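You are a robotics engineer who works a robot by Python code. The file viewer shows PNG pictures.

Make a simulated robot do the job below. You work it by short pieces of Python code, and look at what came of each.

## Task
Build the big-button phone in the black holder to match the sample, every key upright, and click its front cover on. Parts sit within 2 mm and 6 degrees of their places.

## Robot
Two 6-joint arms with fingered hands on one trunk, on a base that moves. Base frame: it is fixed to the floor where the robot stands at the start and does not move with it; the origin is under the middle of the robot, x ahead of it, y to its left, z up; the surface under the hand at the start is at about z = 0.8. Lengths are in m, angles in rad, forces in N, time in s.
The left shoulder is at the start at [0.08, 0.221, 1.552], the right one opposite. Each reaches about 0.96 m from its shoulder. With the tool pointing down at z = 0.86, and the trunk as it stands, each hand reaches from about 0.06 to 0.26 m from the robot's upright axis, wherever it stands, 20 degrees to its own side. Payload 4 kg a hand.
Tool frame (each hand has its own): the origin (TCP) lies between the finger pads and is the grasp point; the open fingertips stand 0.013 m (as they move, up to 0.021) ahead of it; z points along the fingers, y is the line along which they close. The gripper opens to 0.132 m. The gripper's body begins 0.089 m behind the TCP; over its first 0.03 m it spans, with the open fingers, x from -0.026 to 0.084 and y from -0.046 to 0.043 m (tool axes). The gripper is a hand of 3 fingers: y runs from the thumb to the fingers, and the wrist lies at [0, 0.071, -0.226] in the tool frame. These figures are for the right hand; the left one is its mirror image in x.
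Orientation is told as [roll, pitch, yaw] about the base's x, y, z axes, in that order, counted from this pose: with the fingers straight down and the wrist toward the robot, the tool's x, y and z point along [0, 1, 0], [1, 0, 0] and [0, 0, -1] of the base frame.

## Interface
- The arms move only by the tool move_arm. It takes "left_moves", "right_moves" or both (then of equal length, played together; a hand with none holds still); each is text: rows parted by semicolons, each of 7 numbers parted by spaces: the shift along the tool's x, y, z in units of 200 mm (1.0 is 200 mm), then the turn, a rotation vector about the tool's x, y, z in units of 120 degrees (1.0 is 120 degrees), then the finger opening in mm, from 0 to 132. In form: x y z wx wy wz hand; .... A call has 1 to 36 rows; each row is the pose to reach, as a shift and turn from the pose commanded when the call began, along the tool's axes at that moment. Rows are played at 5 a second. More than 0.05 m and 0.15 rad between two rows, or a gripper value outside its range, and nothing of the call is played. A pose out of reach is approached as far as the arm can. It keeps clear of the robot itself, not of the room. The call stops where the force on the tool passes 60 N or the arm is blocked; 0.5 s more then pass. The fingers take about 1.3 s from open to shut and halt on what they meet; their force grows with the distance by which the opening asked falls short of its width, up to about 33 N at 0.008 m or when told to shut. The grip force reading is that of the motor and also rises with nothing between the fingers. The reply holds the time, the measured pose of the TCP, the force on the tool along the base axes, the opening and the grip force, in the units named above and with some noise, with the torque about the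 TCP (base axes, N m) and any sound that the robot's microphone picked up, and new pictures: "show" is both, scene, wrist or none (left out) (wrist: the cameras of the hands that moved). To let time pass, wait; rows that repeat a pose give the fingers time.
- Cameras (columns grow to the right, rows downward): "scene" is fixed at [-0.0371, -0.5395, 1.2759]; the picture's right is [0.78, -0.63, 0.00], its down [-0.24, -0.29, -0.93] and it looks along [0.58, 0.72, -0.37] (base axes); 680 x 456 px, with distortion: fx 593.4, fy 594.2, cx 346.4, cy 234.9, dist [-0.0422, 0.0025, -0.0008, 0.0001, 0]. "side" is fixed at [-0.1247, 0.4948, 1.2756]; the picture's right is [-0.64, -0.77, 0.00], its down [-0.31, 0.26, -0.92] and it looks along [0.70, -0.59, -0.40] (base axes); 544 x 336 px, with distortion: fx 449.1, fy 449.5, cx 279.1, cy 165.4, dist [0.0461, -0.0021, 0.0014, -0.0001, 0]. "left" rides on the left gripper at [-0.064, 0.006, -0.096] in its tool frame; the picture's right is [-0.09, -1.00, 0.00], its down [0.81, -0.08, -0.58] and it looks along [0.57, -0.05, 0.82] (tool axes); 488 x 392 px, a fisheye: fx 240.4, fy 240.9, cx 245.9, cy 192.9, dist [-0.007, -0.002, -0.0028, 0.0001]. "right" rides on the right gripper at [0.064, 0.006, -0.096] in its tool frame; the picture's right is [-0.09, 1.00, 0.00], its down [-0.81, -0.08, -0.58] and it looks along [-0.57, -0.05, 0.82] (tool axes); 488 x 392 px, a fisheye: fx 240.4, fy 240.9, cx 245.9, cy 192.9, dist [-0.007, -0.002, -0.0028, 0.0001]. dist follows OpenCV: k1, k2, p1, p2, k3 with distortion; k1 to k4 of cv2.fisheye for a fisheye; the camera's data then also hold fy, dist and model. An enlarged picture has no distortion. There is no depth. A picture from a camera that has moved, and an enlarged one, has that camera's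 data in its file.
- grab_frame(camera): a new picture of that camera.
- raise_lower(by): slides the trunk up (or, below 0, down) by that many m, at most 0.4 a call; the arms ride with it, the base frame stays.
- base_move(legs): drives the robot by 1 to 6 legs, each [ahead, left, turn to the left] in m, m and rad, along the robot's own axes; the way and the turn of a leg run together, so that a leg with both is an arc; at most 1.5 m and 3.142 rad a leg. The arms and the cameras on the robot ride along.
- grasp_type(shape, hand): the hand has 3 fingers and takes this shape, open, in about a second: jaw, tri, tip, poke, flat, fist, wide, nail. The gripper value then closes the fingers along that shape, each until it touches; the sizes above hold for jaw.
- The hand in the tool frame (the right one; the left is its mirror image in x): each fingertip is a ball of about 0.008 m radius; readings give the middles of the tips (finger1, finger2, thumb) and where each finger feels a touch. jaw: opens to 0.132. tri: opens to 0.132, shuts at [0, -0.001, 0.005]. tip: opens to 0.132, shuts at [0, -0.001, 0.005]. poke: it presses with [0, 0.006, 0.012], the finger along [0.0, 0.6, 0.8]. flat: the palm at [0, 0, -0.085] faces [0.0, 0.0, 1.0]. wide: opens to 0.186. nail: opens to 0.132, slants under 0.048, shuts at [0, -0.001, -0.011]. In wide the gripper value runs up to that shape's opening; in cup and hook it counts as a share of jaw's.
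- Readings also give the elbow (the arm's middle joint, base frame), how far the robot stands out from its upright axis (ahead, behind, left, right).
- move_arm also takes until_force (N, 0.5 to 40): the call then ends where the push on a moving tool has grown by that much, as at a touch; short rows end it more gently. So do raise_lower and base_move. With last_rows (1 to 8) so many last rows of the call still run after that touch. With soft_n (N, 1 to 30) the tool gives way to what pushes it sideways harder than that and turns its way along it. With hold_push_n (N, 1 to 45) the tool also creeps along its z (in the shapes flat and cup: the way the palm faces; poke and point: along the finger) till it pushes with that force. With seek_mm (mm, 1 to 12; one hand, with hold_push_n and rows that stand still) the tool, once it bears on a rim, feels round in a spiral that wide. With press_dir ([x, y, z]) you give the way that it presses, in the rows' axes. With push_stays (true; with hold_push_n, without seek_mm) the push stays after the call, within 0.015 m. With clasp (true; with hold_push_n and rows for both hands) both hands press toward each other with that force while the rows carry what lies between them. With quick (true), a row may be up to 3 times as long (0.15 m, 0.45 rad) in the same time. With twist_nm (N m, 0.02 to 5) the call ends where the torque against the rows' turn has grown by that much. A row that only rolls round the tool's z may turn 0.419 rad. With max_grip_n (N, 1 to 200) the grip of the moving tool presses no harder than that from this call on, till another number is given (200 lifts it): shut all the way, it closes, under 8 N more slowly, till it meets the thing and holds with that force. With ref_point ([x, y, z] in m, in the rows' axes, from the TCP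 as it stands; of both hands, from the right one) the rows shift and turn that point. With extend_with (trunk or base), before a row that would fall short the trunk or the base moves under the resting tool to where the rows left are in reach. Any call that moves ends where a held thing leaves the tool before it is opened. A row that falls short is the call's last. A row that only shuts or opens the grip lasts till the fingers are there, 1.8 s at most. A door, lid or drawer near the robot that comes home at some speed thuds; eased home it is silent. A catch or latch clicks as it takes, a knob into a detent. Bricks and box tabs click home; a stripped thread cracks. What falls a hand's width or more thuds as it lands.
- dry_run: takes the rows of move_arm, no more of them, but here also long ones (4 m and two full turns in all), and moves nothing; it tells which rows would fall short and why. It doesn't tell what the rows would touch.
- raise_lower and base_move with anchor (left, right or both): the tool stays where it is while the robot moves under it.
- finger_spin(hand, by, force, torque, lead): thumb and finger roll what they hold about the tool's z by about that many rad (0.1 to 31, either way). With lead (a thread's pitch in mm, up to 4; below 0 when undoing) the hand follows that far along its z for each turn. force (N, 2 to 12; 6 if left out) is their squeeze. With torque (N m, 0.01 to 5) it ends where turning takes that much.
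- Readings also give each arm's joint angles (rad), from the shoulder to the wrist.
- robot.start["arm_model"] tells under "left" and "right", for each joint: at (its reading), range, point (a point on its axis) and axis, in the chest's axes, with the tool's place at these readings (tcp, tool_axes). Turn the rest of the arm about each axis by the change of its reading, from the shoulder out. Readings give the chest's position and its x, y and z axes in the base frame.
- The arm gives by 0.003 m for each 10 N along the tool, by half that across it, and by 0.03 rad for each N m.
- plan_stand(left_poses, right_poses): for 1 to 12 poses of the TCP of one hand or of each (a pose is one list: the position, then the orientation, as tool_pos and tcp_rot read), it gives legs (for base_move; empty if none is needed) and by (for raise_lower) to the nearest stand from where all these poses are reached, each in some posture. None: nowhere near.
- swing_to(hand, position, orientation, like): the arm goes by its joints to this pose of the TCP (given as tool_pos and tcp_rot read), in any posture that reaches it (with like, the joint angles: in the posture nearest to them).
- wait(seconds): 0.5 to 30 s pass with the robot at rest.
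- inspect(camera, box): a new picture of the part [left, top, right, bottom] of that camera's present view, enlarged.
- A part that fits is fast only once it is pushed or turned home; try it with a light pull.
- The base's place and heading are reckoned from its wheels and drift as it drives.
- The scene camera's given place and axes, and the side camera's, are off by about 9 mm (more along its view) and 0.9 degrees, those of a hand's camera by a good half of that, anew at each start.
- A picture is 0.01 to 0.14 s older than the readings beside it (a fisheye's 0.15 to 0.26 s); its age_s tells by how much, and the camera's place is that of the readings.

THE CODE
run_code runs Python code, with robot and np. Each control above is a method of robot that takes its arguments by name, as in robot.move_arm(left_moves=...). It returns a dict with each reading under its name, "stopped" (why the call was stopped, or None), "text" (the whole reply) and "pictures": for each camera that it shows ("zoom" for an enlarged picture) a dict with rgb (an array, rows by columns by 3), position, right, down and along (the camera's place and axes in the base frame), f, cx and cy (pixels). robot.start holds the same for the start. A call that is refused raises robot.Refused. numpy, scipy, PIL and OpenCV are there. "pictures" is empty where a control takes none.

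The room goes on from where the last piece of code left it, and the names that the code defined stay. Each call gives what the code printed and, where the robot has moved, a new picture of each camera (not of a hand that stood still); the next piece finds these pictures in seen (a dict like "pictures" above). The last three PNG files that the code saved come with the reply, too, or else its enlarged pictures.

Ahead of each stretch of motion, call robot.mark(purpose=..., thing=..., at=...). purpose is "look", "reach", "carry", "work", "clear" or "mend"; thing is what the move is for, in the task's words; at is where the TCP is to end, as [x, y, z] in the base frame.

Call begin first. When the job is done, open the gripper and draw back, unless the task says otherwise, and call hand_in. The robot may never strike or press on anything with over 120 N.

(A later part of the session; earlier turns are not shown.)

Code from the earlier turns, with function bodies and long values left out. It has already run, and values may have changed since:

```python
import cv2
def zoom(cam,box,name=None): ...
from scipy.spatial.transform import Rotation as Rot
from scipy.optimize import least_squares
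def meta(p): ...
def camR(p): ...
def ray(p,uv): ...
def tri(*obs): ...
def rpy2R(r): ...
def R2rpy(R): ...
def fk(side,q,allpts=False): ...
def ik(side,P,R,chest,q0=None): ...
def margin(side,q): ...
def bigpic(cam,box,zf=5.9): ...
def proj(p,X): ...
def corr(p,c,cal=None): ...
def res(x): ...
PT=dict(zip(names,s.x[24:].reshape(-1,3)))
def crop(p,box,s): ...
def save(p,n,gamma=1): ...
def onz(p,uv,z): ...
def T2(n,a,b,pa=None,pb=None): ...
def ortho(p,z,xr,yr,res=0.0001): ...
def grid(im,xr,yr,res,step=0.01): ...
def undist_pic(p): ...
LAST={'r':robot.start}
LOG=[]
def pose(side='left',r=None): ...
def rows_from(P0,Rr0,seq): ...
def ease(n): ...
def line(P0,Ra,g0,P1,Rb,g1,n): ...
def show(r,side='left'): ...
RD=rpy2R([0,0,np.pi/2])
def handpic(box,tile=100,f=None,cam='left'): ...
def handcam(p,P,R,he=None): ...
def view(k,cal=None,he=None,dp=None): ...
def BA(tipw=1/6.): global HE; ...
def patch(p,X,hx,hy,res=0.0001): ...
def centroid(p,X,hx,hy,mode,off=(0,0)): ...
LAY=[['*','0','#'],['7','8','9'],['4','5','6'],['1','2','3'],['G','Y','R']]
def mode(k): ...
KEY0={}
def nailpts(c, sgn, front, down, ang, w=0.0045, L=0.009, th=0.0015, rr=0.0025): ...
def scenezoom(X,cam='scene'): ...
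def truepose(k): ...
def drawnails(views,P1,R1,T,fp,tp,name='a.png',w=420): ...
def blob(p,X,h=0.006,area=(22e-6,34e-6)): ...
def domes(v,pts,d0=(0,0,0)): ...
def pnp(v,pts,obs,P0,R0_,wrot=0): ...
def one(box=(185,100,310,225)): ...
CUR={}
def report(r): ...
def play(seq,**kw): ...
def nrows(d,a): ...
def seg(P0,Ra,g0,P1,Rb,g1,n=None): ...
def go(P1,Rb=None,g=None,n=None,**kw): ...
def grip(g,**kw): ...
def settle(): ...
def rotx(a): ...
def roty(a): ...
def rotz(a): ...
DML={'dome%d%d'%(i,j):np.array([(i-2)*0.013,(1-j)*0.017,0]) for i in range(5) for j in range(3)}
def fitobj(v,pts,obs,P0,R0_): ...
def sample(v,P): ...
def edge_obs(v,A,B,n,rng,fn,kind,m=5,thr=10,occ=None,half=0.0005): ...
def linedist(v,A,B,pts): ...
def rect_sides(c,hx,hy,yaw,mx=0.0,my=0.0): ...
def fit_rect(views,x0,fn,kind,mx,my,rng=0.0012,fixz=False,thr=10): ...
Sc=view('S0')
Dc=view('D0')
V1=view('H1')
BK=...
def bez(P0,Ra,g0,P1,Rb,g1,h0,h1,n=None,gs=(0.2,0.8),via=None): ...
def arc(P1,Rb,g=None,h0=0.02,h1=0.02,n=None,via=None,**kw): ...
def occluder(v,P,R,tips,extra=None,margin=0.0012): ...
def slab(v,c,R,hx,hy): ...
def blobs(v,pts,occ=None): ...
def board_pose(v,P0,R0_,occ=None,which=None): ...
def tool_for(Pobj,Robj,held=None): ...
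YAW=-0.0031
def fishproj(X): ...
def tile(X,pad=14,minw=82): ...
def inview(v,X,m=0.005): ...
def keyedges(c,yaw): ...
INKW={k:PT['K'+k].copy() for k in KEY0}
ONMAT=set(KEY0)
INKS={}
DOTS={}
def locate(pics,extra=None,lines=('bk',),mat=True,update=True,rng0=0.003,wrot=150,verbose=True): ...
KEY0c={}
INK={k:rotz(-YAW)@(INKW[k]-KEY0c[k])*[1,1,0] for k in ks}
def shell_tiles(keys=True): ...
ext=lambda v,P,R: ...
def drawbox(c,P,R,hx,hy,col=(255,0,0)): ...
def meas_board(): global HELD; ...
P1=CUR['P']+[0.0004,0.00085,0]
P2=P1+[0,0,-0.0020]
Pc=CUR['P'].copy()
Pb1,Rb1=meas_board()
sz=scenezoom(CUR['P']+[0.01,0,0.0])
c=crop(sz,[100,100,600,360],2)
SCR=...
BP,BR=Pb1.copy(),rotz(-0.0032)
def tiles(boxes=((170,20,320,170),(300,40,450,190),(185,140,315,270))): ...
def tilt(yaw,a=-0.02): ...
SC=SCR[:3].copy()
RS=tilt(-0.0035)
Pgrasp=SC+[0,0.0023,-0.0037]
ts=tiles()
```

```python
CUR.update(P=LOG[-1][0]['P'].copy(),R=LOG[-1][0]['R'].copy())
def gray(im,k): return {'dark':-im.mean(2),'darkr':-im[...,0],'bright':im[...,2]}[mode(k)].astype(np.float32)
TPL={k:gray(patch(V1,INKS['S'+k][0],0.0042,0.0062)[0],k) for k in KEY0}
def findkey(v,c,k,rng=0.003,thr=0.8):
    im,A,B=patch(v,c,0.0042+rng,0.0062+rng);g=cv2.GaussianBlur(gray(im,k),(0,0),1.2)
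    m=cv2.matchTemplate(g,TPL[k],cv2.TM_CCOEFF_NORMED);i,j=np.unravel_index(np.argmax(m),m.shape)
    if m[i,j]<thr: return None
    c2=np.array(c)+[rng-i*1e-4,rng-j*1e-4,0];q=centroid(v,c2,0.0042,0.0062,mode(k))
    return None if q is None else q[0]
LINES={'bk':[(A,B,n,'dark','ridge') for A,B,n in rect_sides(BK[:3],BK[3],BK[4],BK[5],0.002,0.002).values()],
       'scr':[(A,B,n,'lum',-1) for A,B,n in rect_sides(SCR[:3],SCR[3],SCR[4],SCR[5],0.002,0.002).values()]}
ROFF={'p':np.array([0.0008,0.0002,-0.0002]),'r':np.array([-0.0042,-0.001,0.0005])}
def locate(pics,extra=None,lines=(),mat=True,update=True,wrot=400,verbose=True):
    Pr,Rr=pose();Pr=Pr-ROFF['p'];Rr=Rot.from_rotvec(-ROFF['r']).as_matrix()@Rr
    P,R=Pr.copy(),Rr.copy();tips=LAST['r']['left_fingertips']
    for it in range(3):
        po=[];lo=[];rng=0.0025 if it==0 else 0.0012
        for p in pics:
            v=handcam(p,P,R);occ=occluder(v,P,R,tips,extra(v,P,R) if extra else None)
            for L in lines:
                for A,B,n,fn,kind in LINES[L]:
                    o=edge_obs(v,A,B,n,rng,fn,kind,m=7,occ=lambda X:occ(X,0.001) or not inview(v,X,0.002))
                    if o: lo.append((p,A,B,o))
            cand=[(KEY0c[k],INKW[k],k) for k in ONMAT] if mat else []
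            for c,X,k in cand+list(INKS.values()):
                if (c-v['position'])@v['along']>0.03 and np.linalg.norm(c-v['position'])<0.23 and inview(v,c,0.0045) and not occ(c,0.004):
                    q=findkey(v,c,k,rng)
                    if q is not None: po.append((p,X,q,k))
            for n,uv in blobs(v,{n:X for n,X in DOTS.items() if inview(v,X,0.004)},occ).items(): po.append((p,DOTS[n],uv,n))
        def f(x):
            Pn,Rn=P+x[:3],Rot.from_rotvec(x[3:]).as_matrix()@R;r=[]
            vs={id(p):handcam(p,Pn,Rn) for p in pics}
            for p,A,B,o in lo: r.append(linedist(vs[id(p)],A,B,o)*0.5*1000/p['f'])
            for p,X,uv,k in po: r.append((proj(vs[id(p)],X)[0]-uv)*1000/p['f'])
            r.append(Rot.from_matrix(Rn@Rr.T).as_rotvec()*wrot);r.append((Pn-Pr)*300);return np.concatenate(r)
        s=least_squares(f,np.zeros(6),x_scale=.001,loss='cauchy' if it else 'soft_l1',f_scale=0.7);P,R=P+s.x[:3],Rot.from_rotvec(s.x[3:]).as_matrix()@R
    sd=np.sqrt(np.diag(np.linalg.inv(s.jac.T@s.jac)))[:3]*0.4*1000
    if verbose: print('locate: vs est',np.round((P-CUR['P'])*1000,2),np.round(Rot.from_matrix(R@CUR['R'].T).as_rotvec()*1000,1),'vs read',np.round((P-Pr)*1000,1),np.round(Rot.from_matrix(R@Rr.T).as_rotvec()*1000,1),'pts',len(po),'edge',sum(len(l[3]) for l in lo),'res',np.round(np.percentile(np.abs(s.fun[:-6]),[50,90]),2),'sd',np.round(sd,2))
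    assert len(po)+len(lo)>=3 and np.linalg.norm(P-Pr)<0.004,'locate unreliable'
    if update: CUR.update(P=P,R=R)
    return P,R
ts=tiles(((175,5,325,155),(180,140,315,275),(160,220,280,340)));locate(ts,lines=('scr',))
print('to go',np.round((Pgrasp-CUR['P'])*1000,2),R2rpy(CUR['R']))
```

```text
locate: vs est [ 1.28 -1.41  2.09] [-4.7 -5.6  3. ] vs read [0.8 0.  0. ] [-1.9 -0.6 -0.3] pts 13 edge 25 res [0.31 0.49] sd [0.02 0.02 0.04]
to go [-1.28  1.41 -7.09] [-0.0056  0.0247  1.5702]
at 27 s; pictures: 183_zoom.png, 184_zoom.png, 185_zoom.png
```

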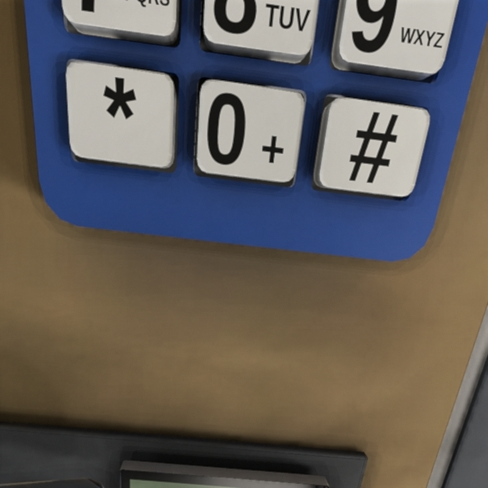

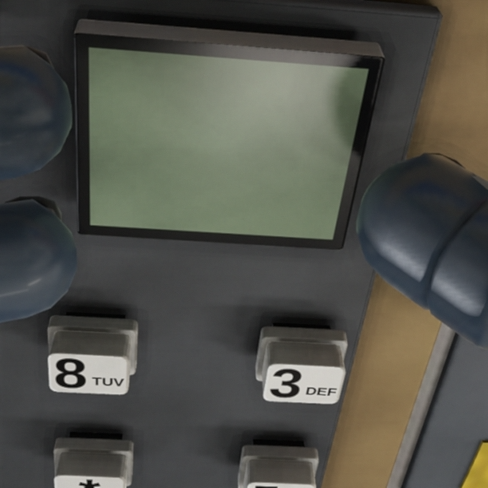

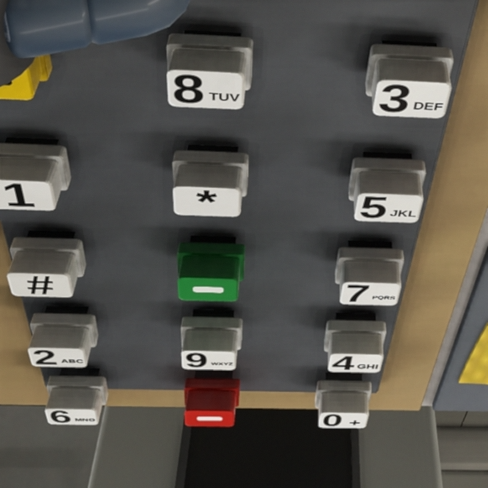

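```python
robot.mark(purpose='reach',thing='screen',at=[float(a) for a in Pgrasp])
r=go(Pgrasp+[0,-0.0005,0],n=3);settle()
ts=tiles(((175,5,325,155),(180,140,315,275),(160,220,280,340)));locate(ts,lines=('scr',))
print('to go',np.round((Pgrasp-CUR['P'])*1000,2),R2rpy(CUR['R']))
sz=scenezoom(CUR['P']+[0.0,0,0.005]);c=crop(sz,[150,120,530,330],2.4);save(c,'a.png',.8)
```

```text
t 27.7 stop=None read-est mm [-0.4 -0.3  0.1] mrad [-2. -0.  1.] F [-0.3, 0.1, -0.2] w 36.0 gf 0.1
locate: vs est [-1.07  0.6  -0.08] [0.4 0.1 0.1] vs read [ 0.2  1.1 -0.2] [-1.4 -0.5 -0.2] pts 15 edge 21 res [0.34 0.51] sd [0.01 0.02 0.03]
to go [ 1.07 -0.1   0.08] [-0.0055  0.0242  1.5703]
at 28 s; pictures: scene, left, side, a.png
```

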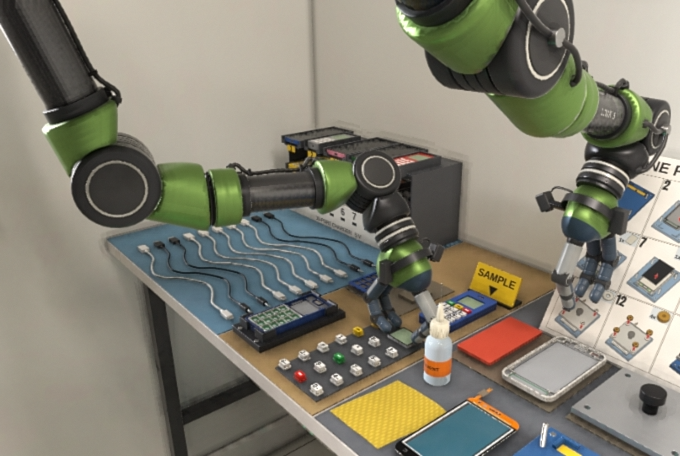

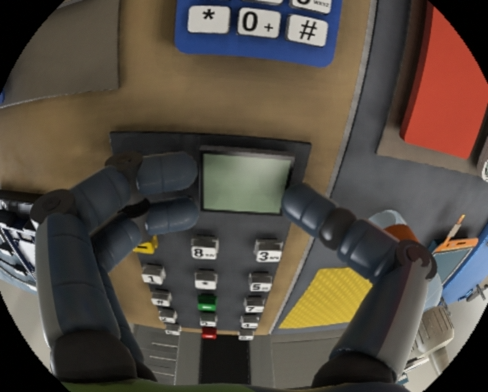

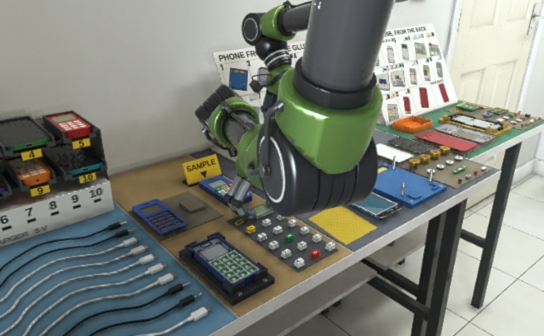

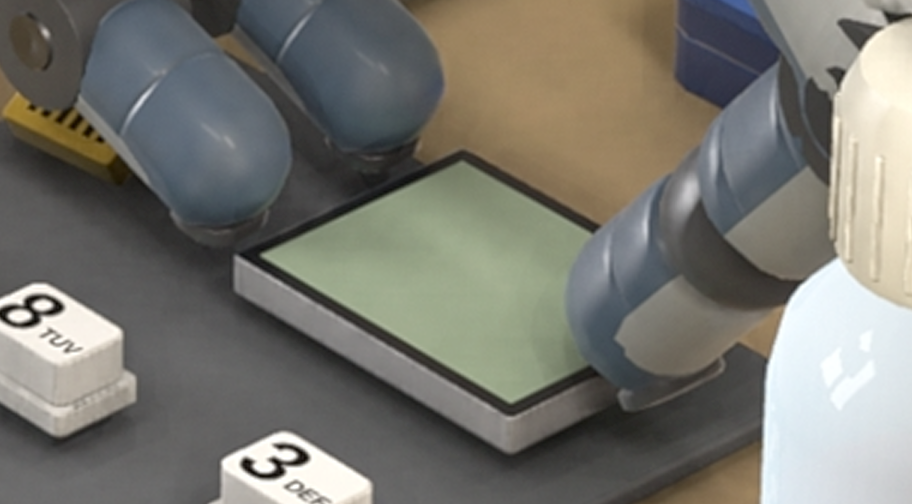

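```python
r=grip(19,max_grip_n=5);print(r['left_fingertips'])
SL=[(A,B,n) for A,B,n in rect_sides([0,0,0],SCR[3],SCR[4],0,0.002,0.002).values()]
def fit_edges(vs,segs,P,R,rngs=(0.002,0.001,0.0008),wrot=30,m=9,verbose=True):
    P0,R00=P.copy(),R.copy()
    for rng in rngs:
        lo=[]
        for v,occ in vs:
            for A,B,n,fn,kind in segs:
                o=edge_obs(v,P+R@A,P+R@B,R@n,rng,fn,kind,m=m,occ=lambda X:(occ is not None and occ(X)) or not inview(v,X,0.001))
                if o: lo.append((v,A,B,o))
        def f(x):
            Pn,Rn=P+x[:3],Rot.from_rotvec(x[3:]).as_matrix()@R
            return np.concatenate([linedist(v,Pn+Rn@A,Pn+Rn@B,o) for v,A,B,o in lo]+[Rot.from_matrix(Rn@R00.T).as_rotvec()*wrot,(Pn-P0)*100])
        s=least_squares(f,np.zeros(6),x_scale=.001,loss='cauchy',f_scale=0.6);P,R=P+s.x[:3],Rot.from_rotvec(s.x[3:]).as_matrix()@R
    if verbose: print('obj',np.round(P*1000,2),np.round(Rot.from_matrix(R).as_rotvec()*1000,1),[len(l[3]) for l in lo],'res',np.round(np.percentile(np.abs(s.fun[:-6]),[50,90]),2))
    return P,R
SSEG=[(A,B,n,'lum',-1) for A,B,n in SL]
HELD=(CUR['R'].T@(SC-CUR['P']),CUR['R'].T@rotz(SCR[5]))
print(r['left_grip_width'],HELD[0])
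```

```text
t 29.1 stop=None read-est mm [ 0.6 -1.2  0.5] mrad [-3. -1.  1.] F [0.1, -0.1, 1.1] w 29.5 gf 5.2
    ['left_touch: [-, [0.0069, 0.0188, -0.0028], [0.0021, -0.0233, -0.0019]]']
[[-0.0121, 0.0207, -0.0106], [0.0113, 0.0237, -0.0101], [-0.0002, -0.0243, -0.0118]]
0.0295 [-0.0011 -0.0025 -0.0037]
at 29 s; pictures: scene, left, side
```

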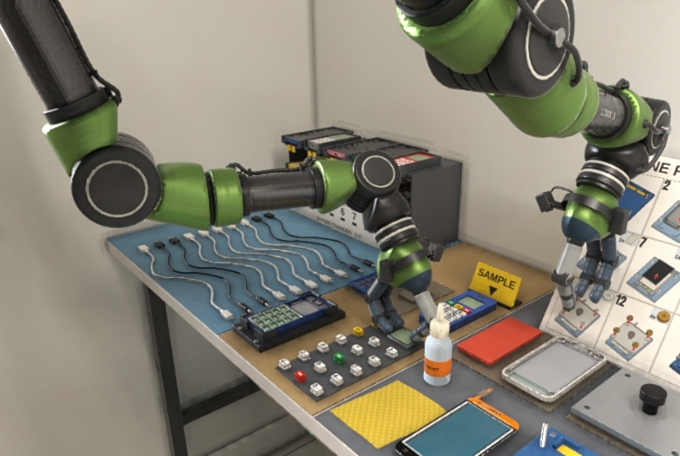

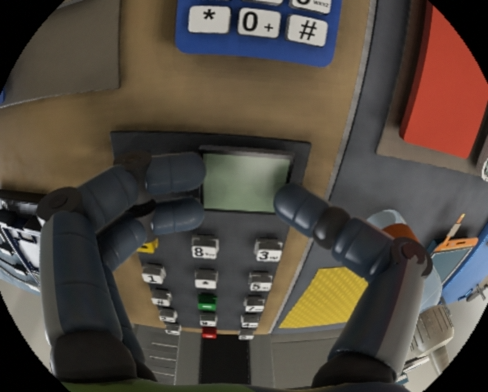

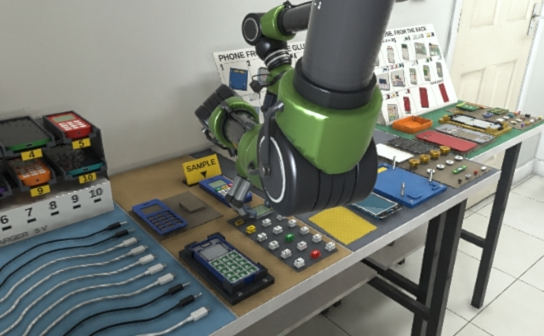

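```python
settle();r=LAST['r'];print(r['left_fingertips'],r.get('left_touch'),r['left_mean force'],r['left_gripper_force'])
H=one((175,125,310,260));v=handcam(H,CUR['P'],CUR['R']);occ=occluder(v,CUR['P'],CUR['R'],r['left_fingertips'])
Ps,Rs=fit_edges([(v,occ)],SSEG,SC.copy(),rotz(SCR[5]))
sz=scenezoom(CUR['P']+[0.0,0,0.005]);c=crop(sz,[190,140,490,330],3.2);save(c,'a.png',.7);save(crop(H,[0,0,488,330],2),'b.png',.7)
```

```text
[[-0.0115, 0.0211, -0.0114], [0.0121, 0.0244, -0.0111], [-0.0002, -0.0243, -0.0118]] [None, [0.0062, 0.0187, -0.0028], [0.0024, -0.0232, -0.0023]] [-0.56, -0.48, 0.76] 5.3
obj [509.65   5.99 811.45] [-9.3 -0.9  0.3] [9, 8, 2, 3] res [0.04 0.1 ]
at 30 s; pictures: scene, side, a.png, b.png
```

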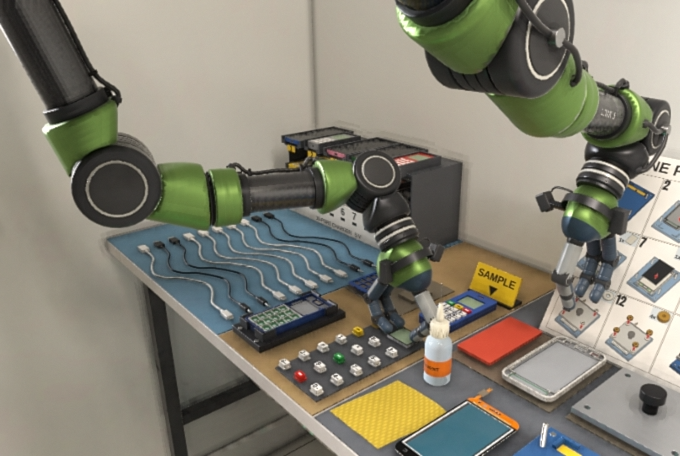

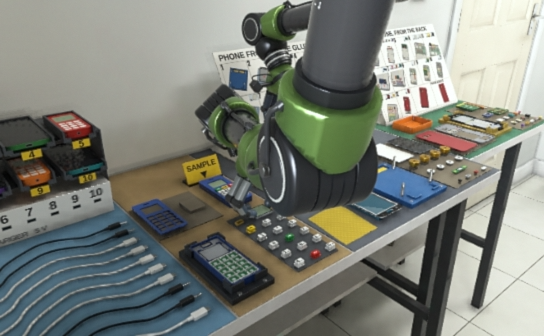

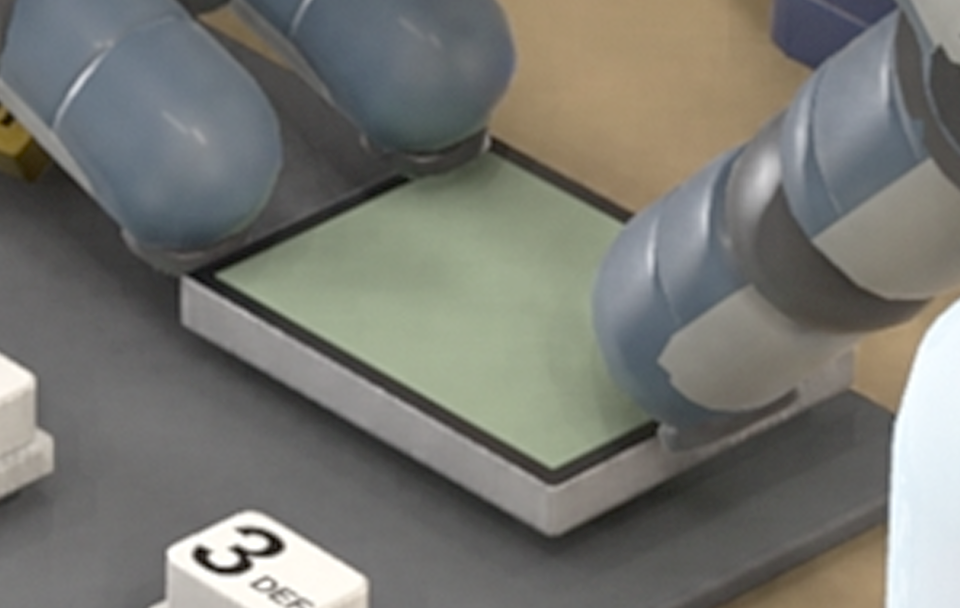

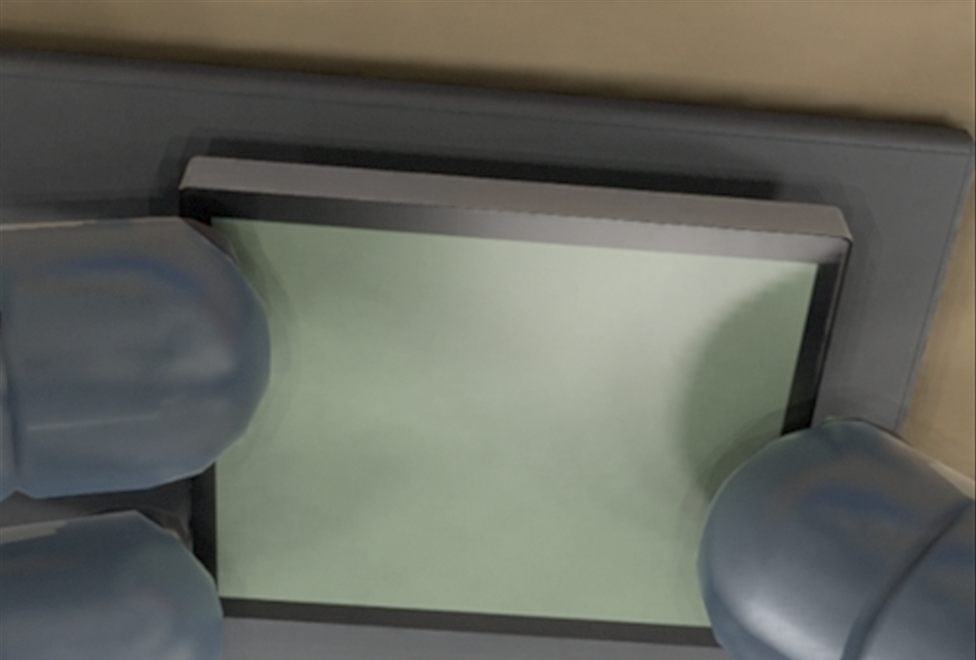

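```python
ts=tiles(((175,5,325,155),(180,140,315,275),(160,220,280,340)));locate(ts,lines=())
v=handcam(H,CUR['P'],CUR['R']);occ=occluder(v,CUR['P'],CUR['R'],r['left_fingertips'])
Ps,Rs=fit_edges([(v,occ)],SSEG,SC.copy(),rotz(SCR[5]))
Ps2,Rs2=fit_edges([(v,occ),(sz,occluder(sz,CUR['P'],CUR['R'],r['left_fingertips']))],SSEG,SC.copy(),rotz(SCR[5]))
print(CUR['P'],R2rpy(CUR['R']),CUR['R'].T@(Ps2-CUR['P']))
Tn=np.array([[-0.012,0.0209,-0.011],[0.012,0.024,-0.0106],[0,-0.0243,-0.0118]])
drawnails([sz],CUR['P'],CUR['R'],Tn,(0.0042,0.0084,0.1),(-0.000,0.0108,0.5),w=480)
```

```text
locate: vs est [ 0.04 -0.19  0.5 ] [ 0.4 -0.2 -0.1] vs read [ 0.3  1.2 -0. ] [-1.1 -0.6 -0.3] pts 15 edge 0 res [0.23 0.61] sd [0.01 0.02 0.04]
obj [509.68   5.8  811.94] [-8.9 -1.   0.2] [9, 8, 2, 3] res [0.04 0.1 ]
obj [510.     5.91 812.44] [-13.4  -6.5   4. ] [9, 8, 2, 3, 4, 9, 6, 3] res [0.22 0.44]
[0.5089 0.0078 0.809 ] [-0.0056  0.0239  1.5702] [-0.0011 -0.0019 -0.0034]
at 30 s; pictures: a.png
```

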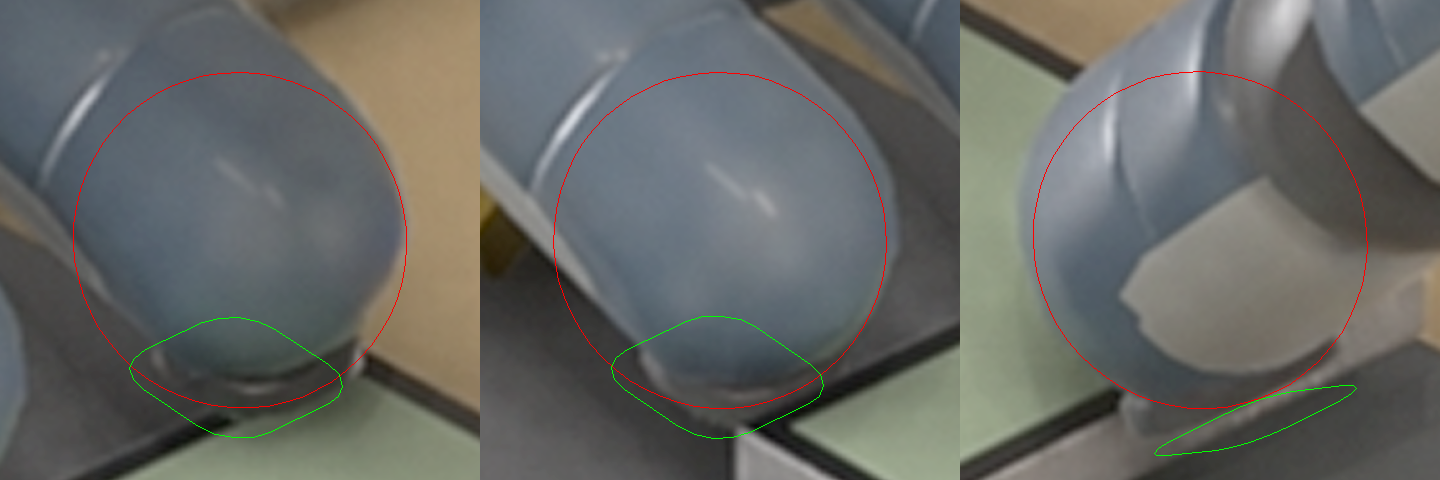

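```python
robot.mark(purpose='mend',thing='screen',at=[0.5095,0.0078,0.8080])
P0=CUR['P'].copy();R0c=CUR['R'].copy();P1=P0+[0.0002,0,-0.0007];R1=rotx(-0.02)@R0c
r=play([(P0,R0c,36),((P0+P1)/2,rotx(-0.01)@R0c,36),(P1,R1,36)]);settle()
ts=tiles(((175,5,325,155),(180,140,315,275),(160,220,280,340)));locate(ts,lines=())
r=LAST['r'];print(CUR['P'],R2rpy(CUR['R']),r['left_fingertips'])
v=handcam(ts[1],CUR['P'],CUR['R']);occ=occluder(v,CUR['P'],CUR['R'],r['left_fingertips'])
Ps,Rs=fit_edges([(v,occ)],SSEG,SC.copy(),rotz(SCR[5]))
sz=scenezoom(CUR['P']+[0.0,0.01,0.015]);c=crop(sz,[130,60,530,380],2.6);save(c,'a.png',.7)
```

```text
t 31.2 stop=None read-est mm [ 1.4  1.  -2.6] mrad [-2.  5.  3.] F [-0.1, -0.7, -0.1] w 36.2 gf 0.2
locate: vs est [ 0.34  0.53 -1.1 ] [-1.3  4.9 -0.1] vs read [-0.3 -0.3  1.3] [-1.4 -1.8 -0.2] pts 15 edge 0 res [0.24 0.51] sd [0.01 0.02 0.04]
[0.5094 0.0083 0.8072] [-0.0008  0.0452  1.5703] [[-0.0129, 0.0256, -0.0111], [0.0113, 0.026, -0.0109], [0.0002, -0.0273, -0.0129]]
obj [509.69   5.98 811.81] [-0.8 -2.8  3.4] [9, 9, 9, 4] res [0.03 0.09]
at 32 s; pictures: scene, left, side, a.png
```

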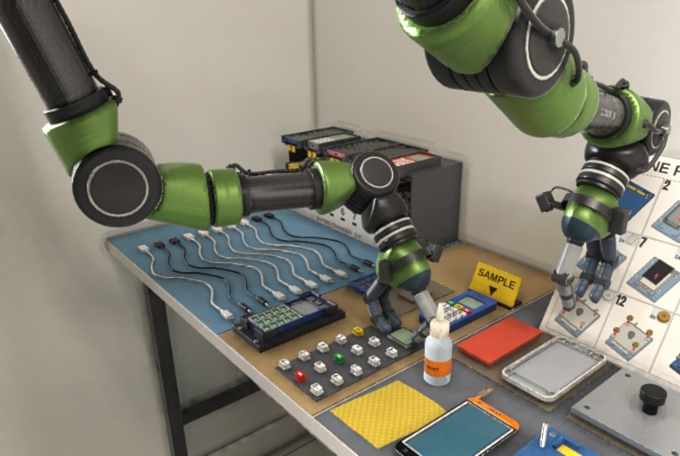

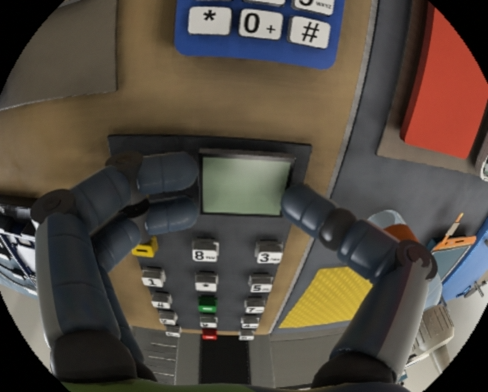

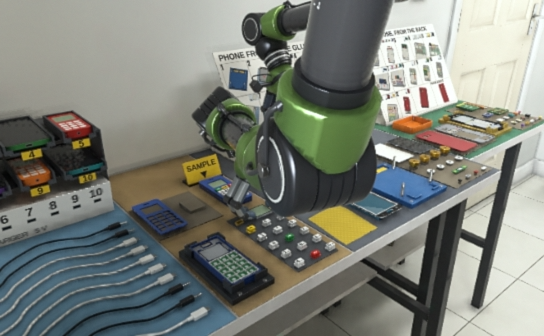

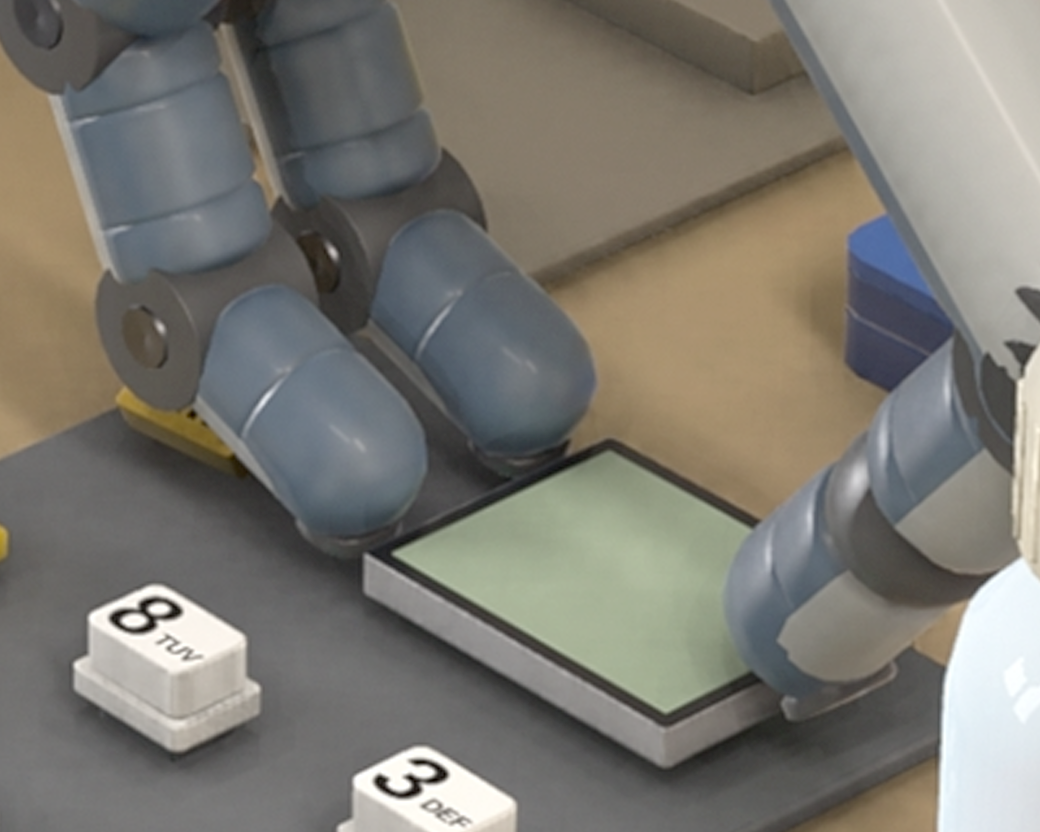

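```python
robot.mark(purpose='reach',thing='screen',at=[float(a) for a in CUR['P']])
r=grip(19,max_grip_n=5);print(r['left_fingertips'])
```

```text
t 32.7 stop=None read-est mm [ 1.1  0.4 -1.2] mrad [-3.  1.  1.] F [0.3, -0.5, 1.0] w 29.9 gf 5.1
    ['left_touch: [[-0.0122, 0.0184, -0.0041], [0.0122, 0.0191, -0.0039], [0.0, -0.023, -0.0019]]']
[[-0.0119, 0.0232, -0.0112], [0.0119, 0.0226, -0.0113], [-0.0008, -0.0239, -0.0122]]
at 33 s; pictures: scene, left, side
```

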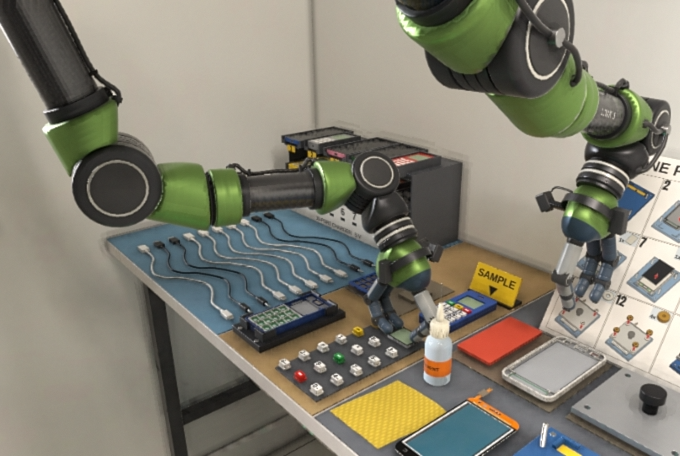

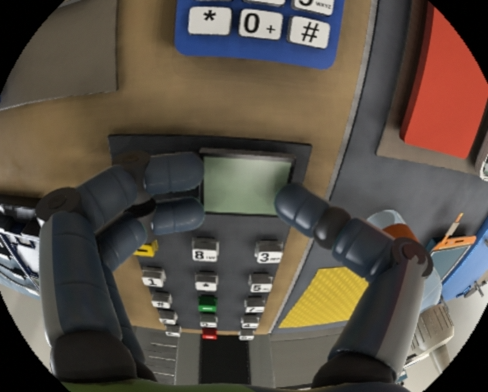

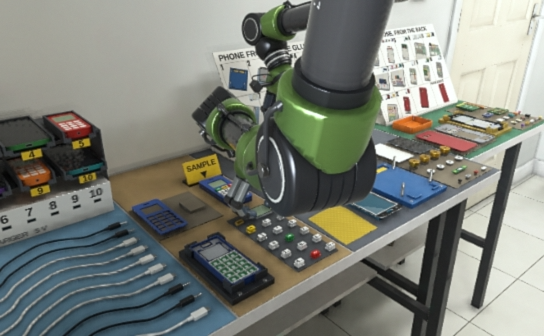

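```python
ML=[]
_play=play
def play(seq,**kw):
    a=dict(CUR);r=_play(seq,**kw);ML.append({'from':a,'seq':seq,'r':r,'meas':None});return r
_locate=locate
def locate(*a,**k):
    out=_locate(*a,**k)
    if ML: ML[-1]['meas']=out;ML[-1]['r']=LAST['r']
    return out
HELD=(CUR['R'].T@(np.array([0.5097,0.0059,0.8119])-CUR['P']),CUR['R'].T@rotz(0.0))
ST=np.array([BK[0],BK[1],0.8250])
Pt,Rt=tool_for(ST+[0,0,0.0085],rotz(YAW))
robot.mark(purpose='carry',thing='screen',at=[float(a) for a in Pt])
r=arc(Pt,Rt,h0=0.035,h1=0.025);settle()
def meas_screen():
    global HELD
    ext=lambda v,P,R:slab(v,P+R@HELD[0],R@HELD[1],0.021,0.023)
    ts=tiles(((175,125,310,260),(175,195,300,320),(350,110,480,240)));locate(ts,ext)
    v=handcam(ts[0],CUR['P'],CUR['R']);occ=occluder(v,CUR['P'],CUR['R'],LAST['r']['left_fingertips'],margin=0.0005)
    Ps,Rs=fit_edges([(v,occ)],SSEG,CUR['P']+CUR['R']@HELD[0],CUR['R']@HELD[1])
    HELD=(CUR['R'].T@(Ps-CUR['P']),CUR['R'].T@Rs);print('held',HELD[0]*1000,'off target',np.round((Ps-ST)*1000,2))
    sz=scenezoom(CUR['P']+[0.0,0.0,0.003]);c=crop(sz,[150,120,530,330],2.4);drawbox(c,Ps,Rs,SCR[3],SCR[4]);save(c,'a.png',.8)
    return Ps,Rs
Ps,Rs=meas_screen()
```

```text
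t 35.6 stop=None read-est mm [ 0.6  0.3 -2.3] mrad [-4.  1.  2.] F [0.5, 0.0, -0.4] w 30.1 gf 5.1
    ['left_touch: [[-0.0119, 0.019, -0.0022], [0.012, 0.0197, -0.0033], [0.0013, -0.0227, -0.0005]]']
locate: vs est [-0.06 -0.12 -1.18] [1.  1.6 2.5] vs read [1.4 1.  1.3] [-0.3 -0.2 -0.8] pts 12 edge 0 res [0.14 0.35] sd [0.06 0.03 0.05]
obj [437.58 160.62 832.  ] [-4.2  0.2 -3.9] [9, 8, 3, 3] res [0.02 0.05]
held [-0.3334 -2.6602 -4.3128] off target [-0.01 -0.21  7.  ]
at 36 s; pictures: scene, left, side, a.png
```

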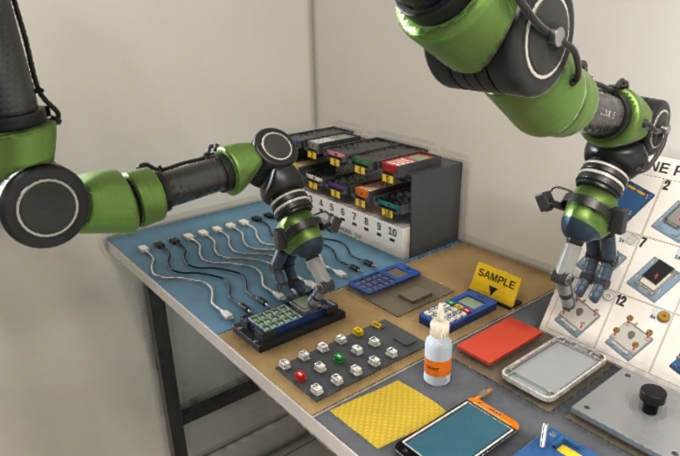

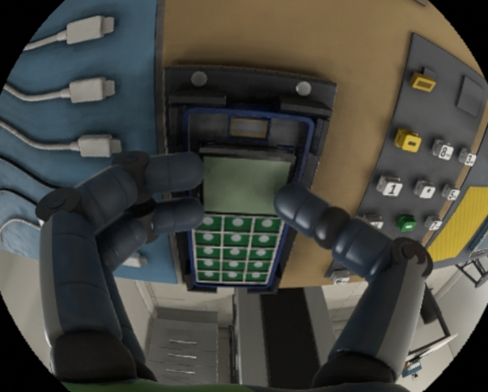

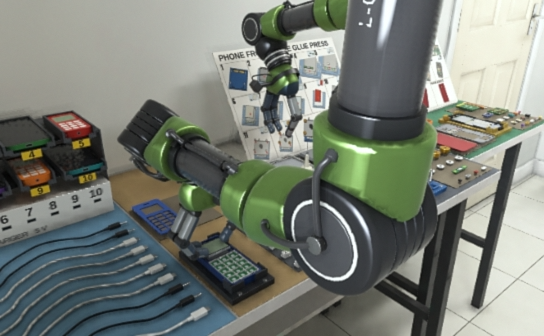

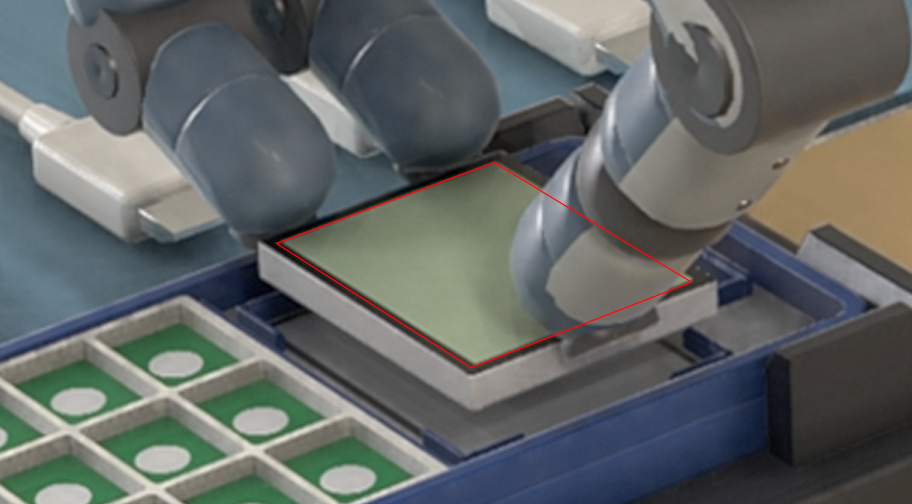

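```python
P2=CUR['P']+[0,0.0001,-0.0033]
robot.mark(purpose='carry',thing='screen',at=[float(a) for a in P2])
r=go(P2,n=3,until_force=2.5);settle();print(LAST['r']['left_mean force'])
Ps,Rs=meas_screen()
```

```text
t 36.9 stop=None read-est mm [1.3 0.5 0.6] mrad [-4. -1.  1.] F [0.6, -0.1, -0.9] w 30.1 gf 4.8
    ['left_touch: [[-0.0116, 0.0188, -0.0026], [0.0116, 0.0183, -0.0031], [0.0007, -0.0232, -0.001]]']
[-0.59, -0.24, 0.15]
locate: vs est [0.05 0.32 0.56] [ 0.2 -0.   0.2] vs read [-0.5 -0.2 -0.3] [-0.1 -0.2 -0.6] pts 12 edge 0 res [0.16 0.39] sd [0.06 0.03 0.05]
obj [437.64 161.05 829.27] [-4.7 -0.  -3.3] [9, 8, 3, 3] res [0.03 0.06]
held [-0.3388 -2.6585 -4.3195] off target [0.05 0.22 4.27]
at 37 s; pictures: scene, side, a.png
```

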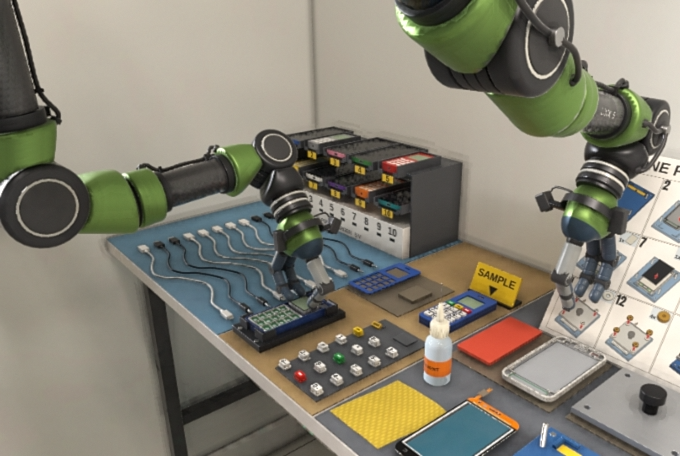

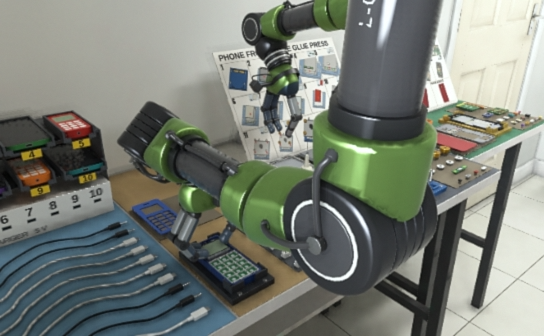

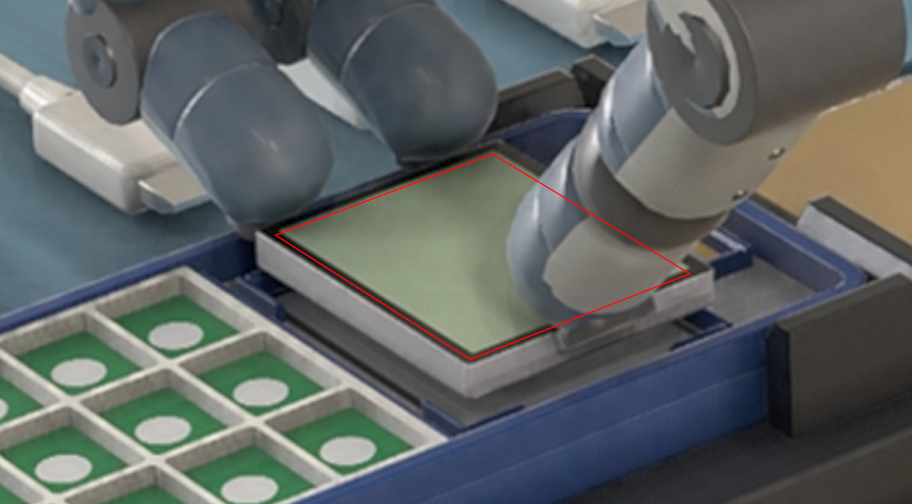

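```python
robot.mark(purpose='clear',thing='screen',at=[float(a) for a in CUR['P']])
r=grip(36);settle()
HELD=(CUR['R'].T@(ST-CUR['P']),CUR['R'].T@rotz(YAW))
Ps,Rs=meas_screen()
```

```text
t 38.2 stop=None read-est mm [1.3 0.4 0.1] mrad [-4. -1.  1.] F [0.2, 0.7, -0.9] w 35.2 gf 0.1
locate: vs est [-0.03 -0.07  0.07] [ 0.1  0.1 -0.3] vs read [-0.5 -0.3 -0.2] [-0.  -0.1 -0.9] pts 18 edge 0 res [0.12 0.39] sd [0.06 0.02 0.05]
obj [437.2  160.9  824.75] [  0.2  -0.4 -12.5] [9, 9, 9, 9] res [0.03 0.08]
held [ 0.0714 -2.5345  0.2705] off target [-0.39  0.07 -0.25]
at 39 s; pictures: scene, left, side, a.png
```

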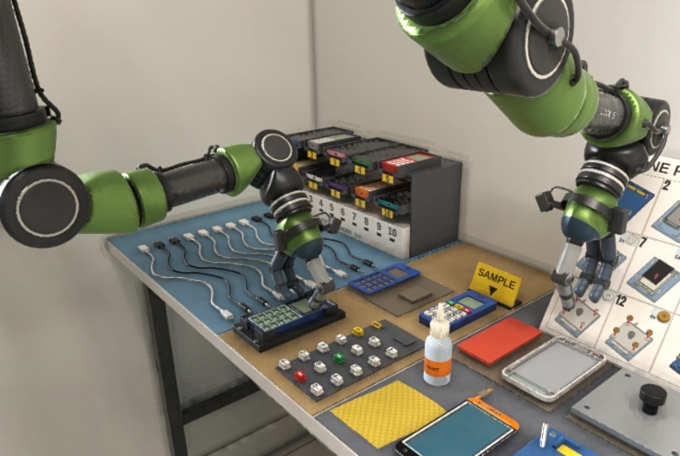

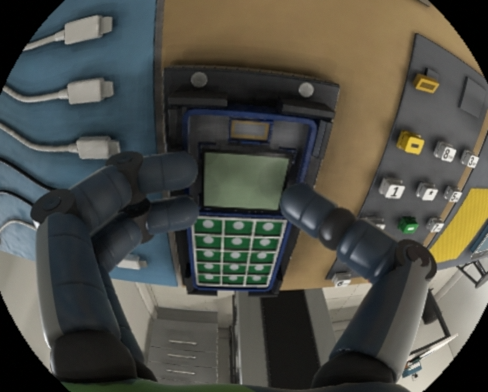

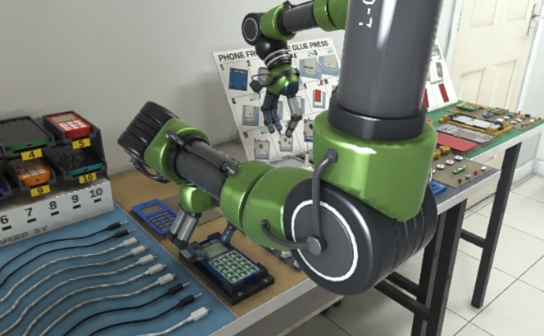

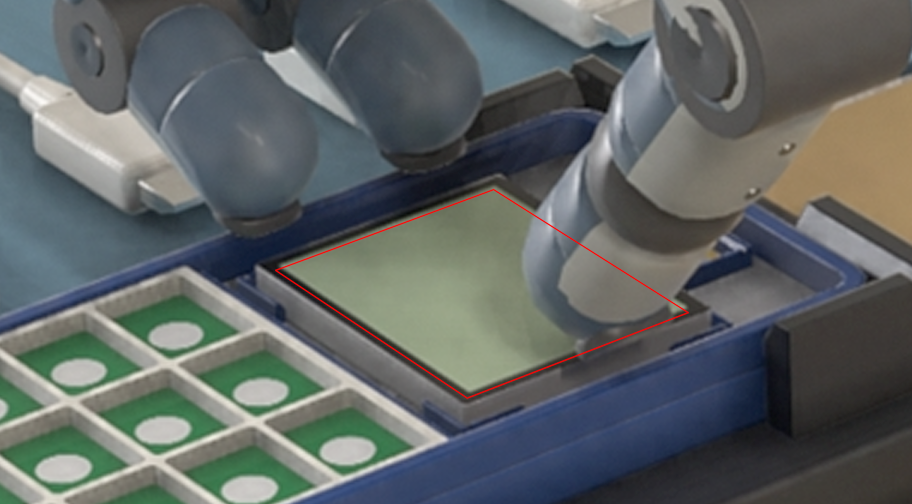

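```python
SP_,SR_=Ps.copy(),Rs.copy()
LINES['scr']=[(SP_+SR_@A,SP_+SR_@B,SR_@n,'lum',-1) for A,B,n in SL]
ALPHA=np.radians(25.5)
def keygrasp(k,cfg=1,ztop=-0.0067):
    R=rotz(YAW+cfg*ALPHA)@RD
    return KEY0c[k]-R@np.array([-0.006*cfg,-0.00035,ztop]),R
Pg,Rg=keygrasp('G')
robot.mark(purpose='reach',thing='green key',at=[float(a) for a in Pg])
r=arc(Pg+[0,0,0.010],Rg,g=14,h0=0.02,h1=0.025);settle();print(LAST['r']['left_fingertips'])
ts=tiles(((170,15,320,165),(185,125,315,255),(290,40,440,190),(50,20,200,170)));locate(ts)
print('to go',np.round((Pg-CUR['P'])*1000,2),R2rpy(CUR['R']))
sz=scenezoom(CUR['P']+[0.0,0.0,0.015]);c=crop(sz,[110,40,570,400],2.4);save(c,'a.png',.7)
Hk=one((200,140,290,230));save(crop(Hk,[0,0,488,488],1.7),'b.png',.7)
```

```text
t 41.8 stop=None read-est mm [-0.5 -1.3 -0.6] mrad [-8. -2. -1.] F [0.1, 0.1, 0.9] w 13.3 gf 0.0
[[-0.0119, 0.0149, -0.0098], [0.0115, 0.0156, -0.0099], [-0.0002, -0.0162, -0.0116]]
locate: vs est [-1.12 -0.46  0.53] [-2.4 -0.4 -2.5] vs read [0.2 0.9 0.9] [ 1.5  0.2 -1.3] pts 11 edge 0 res [0.29 0.81] sd [0.02 0.02 0.04]
to go [  1.12   0.46 -10.53] [0.0007 0.0024 2.0102]
at 42 s; pictures: scene, left, side, a.png, b.png
```

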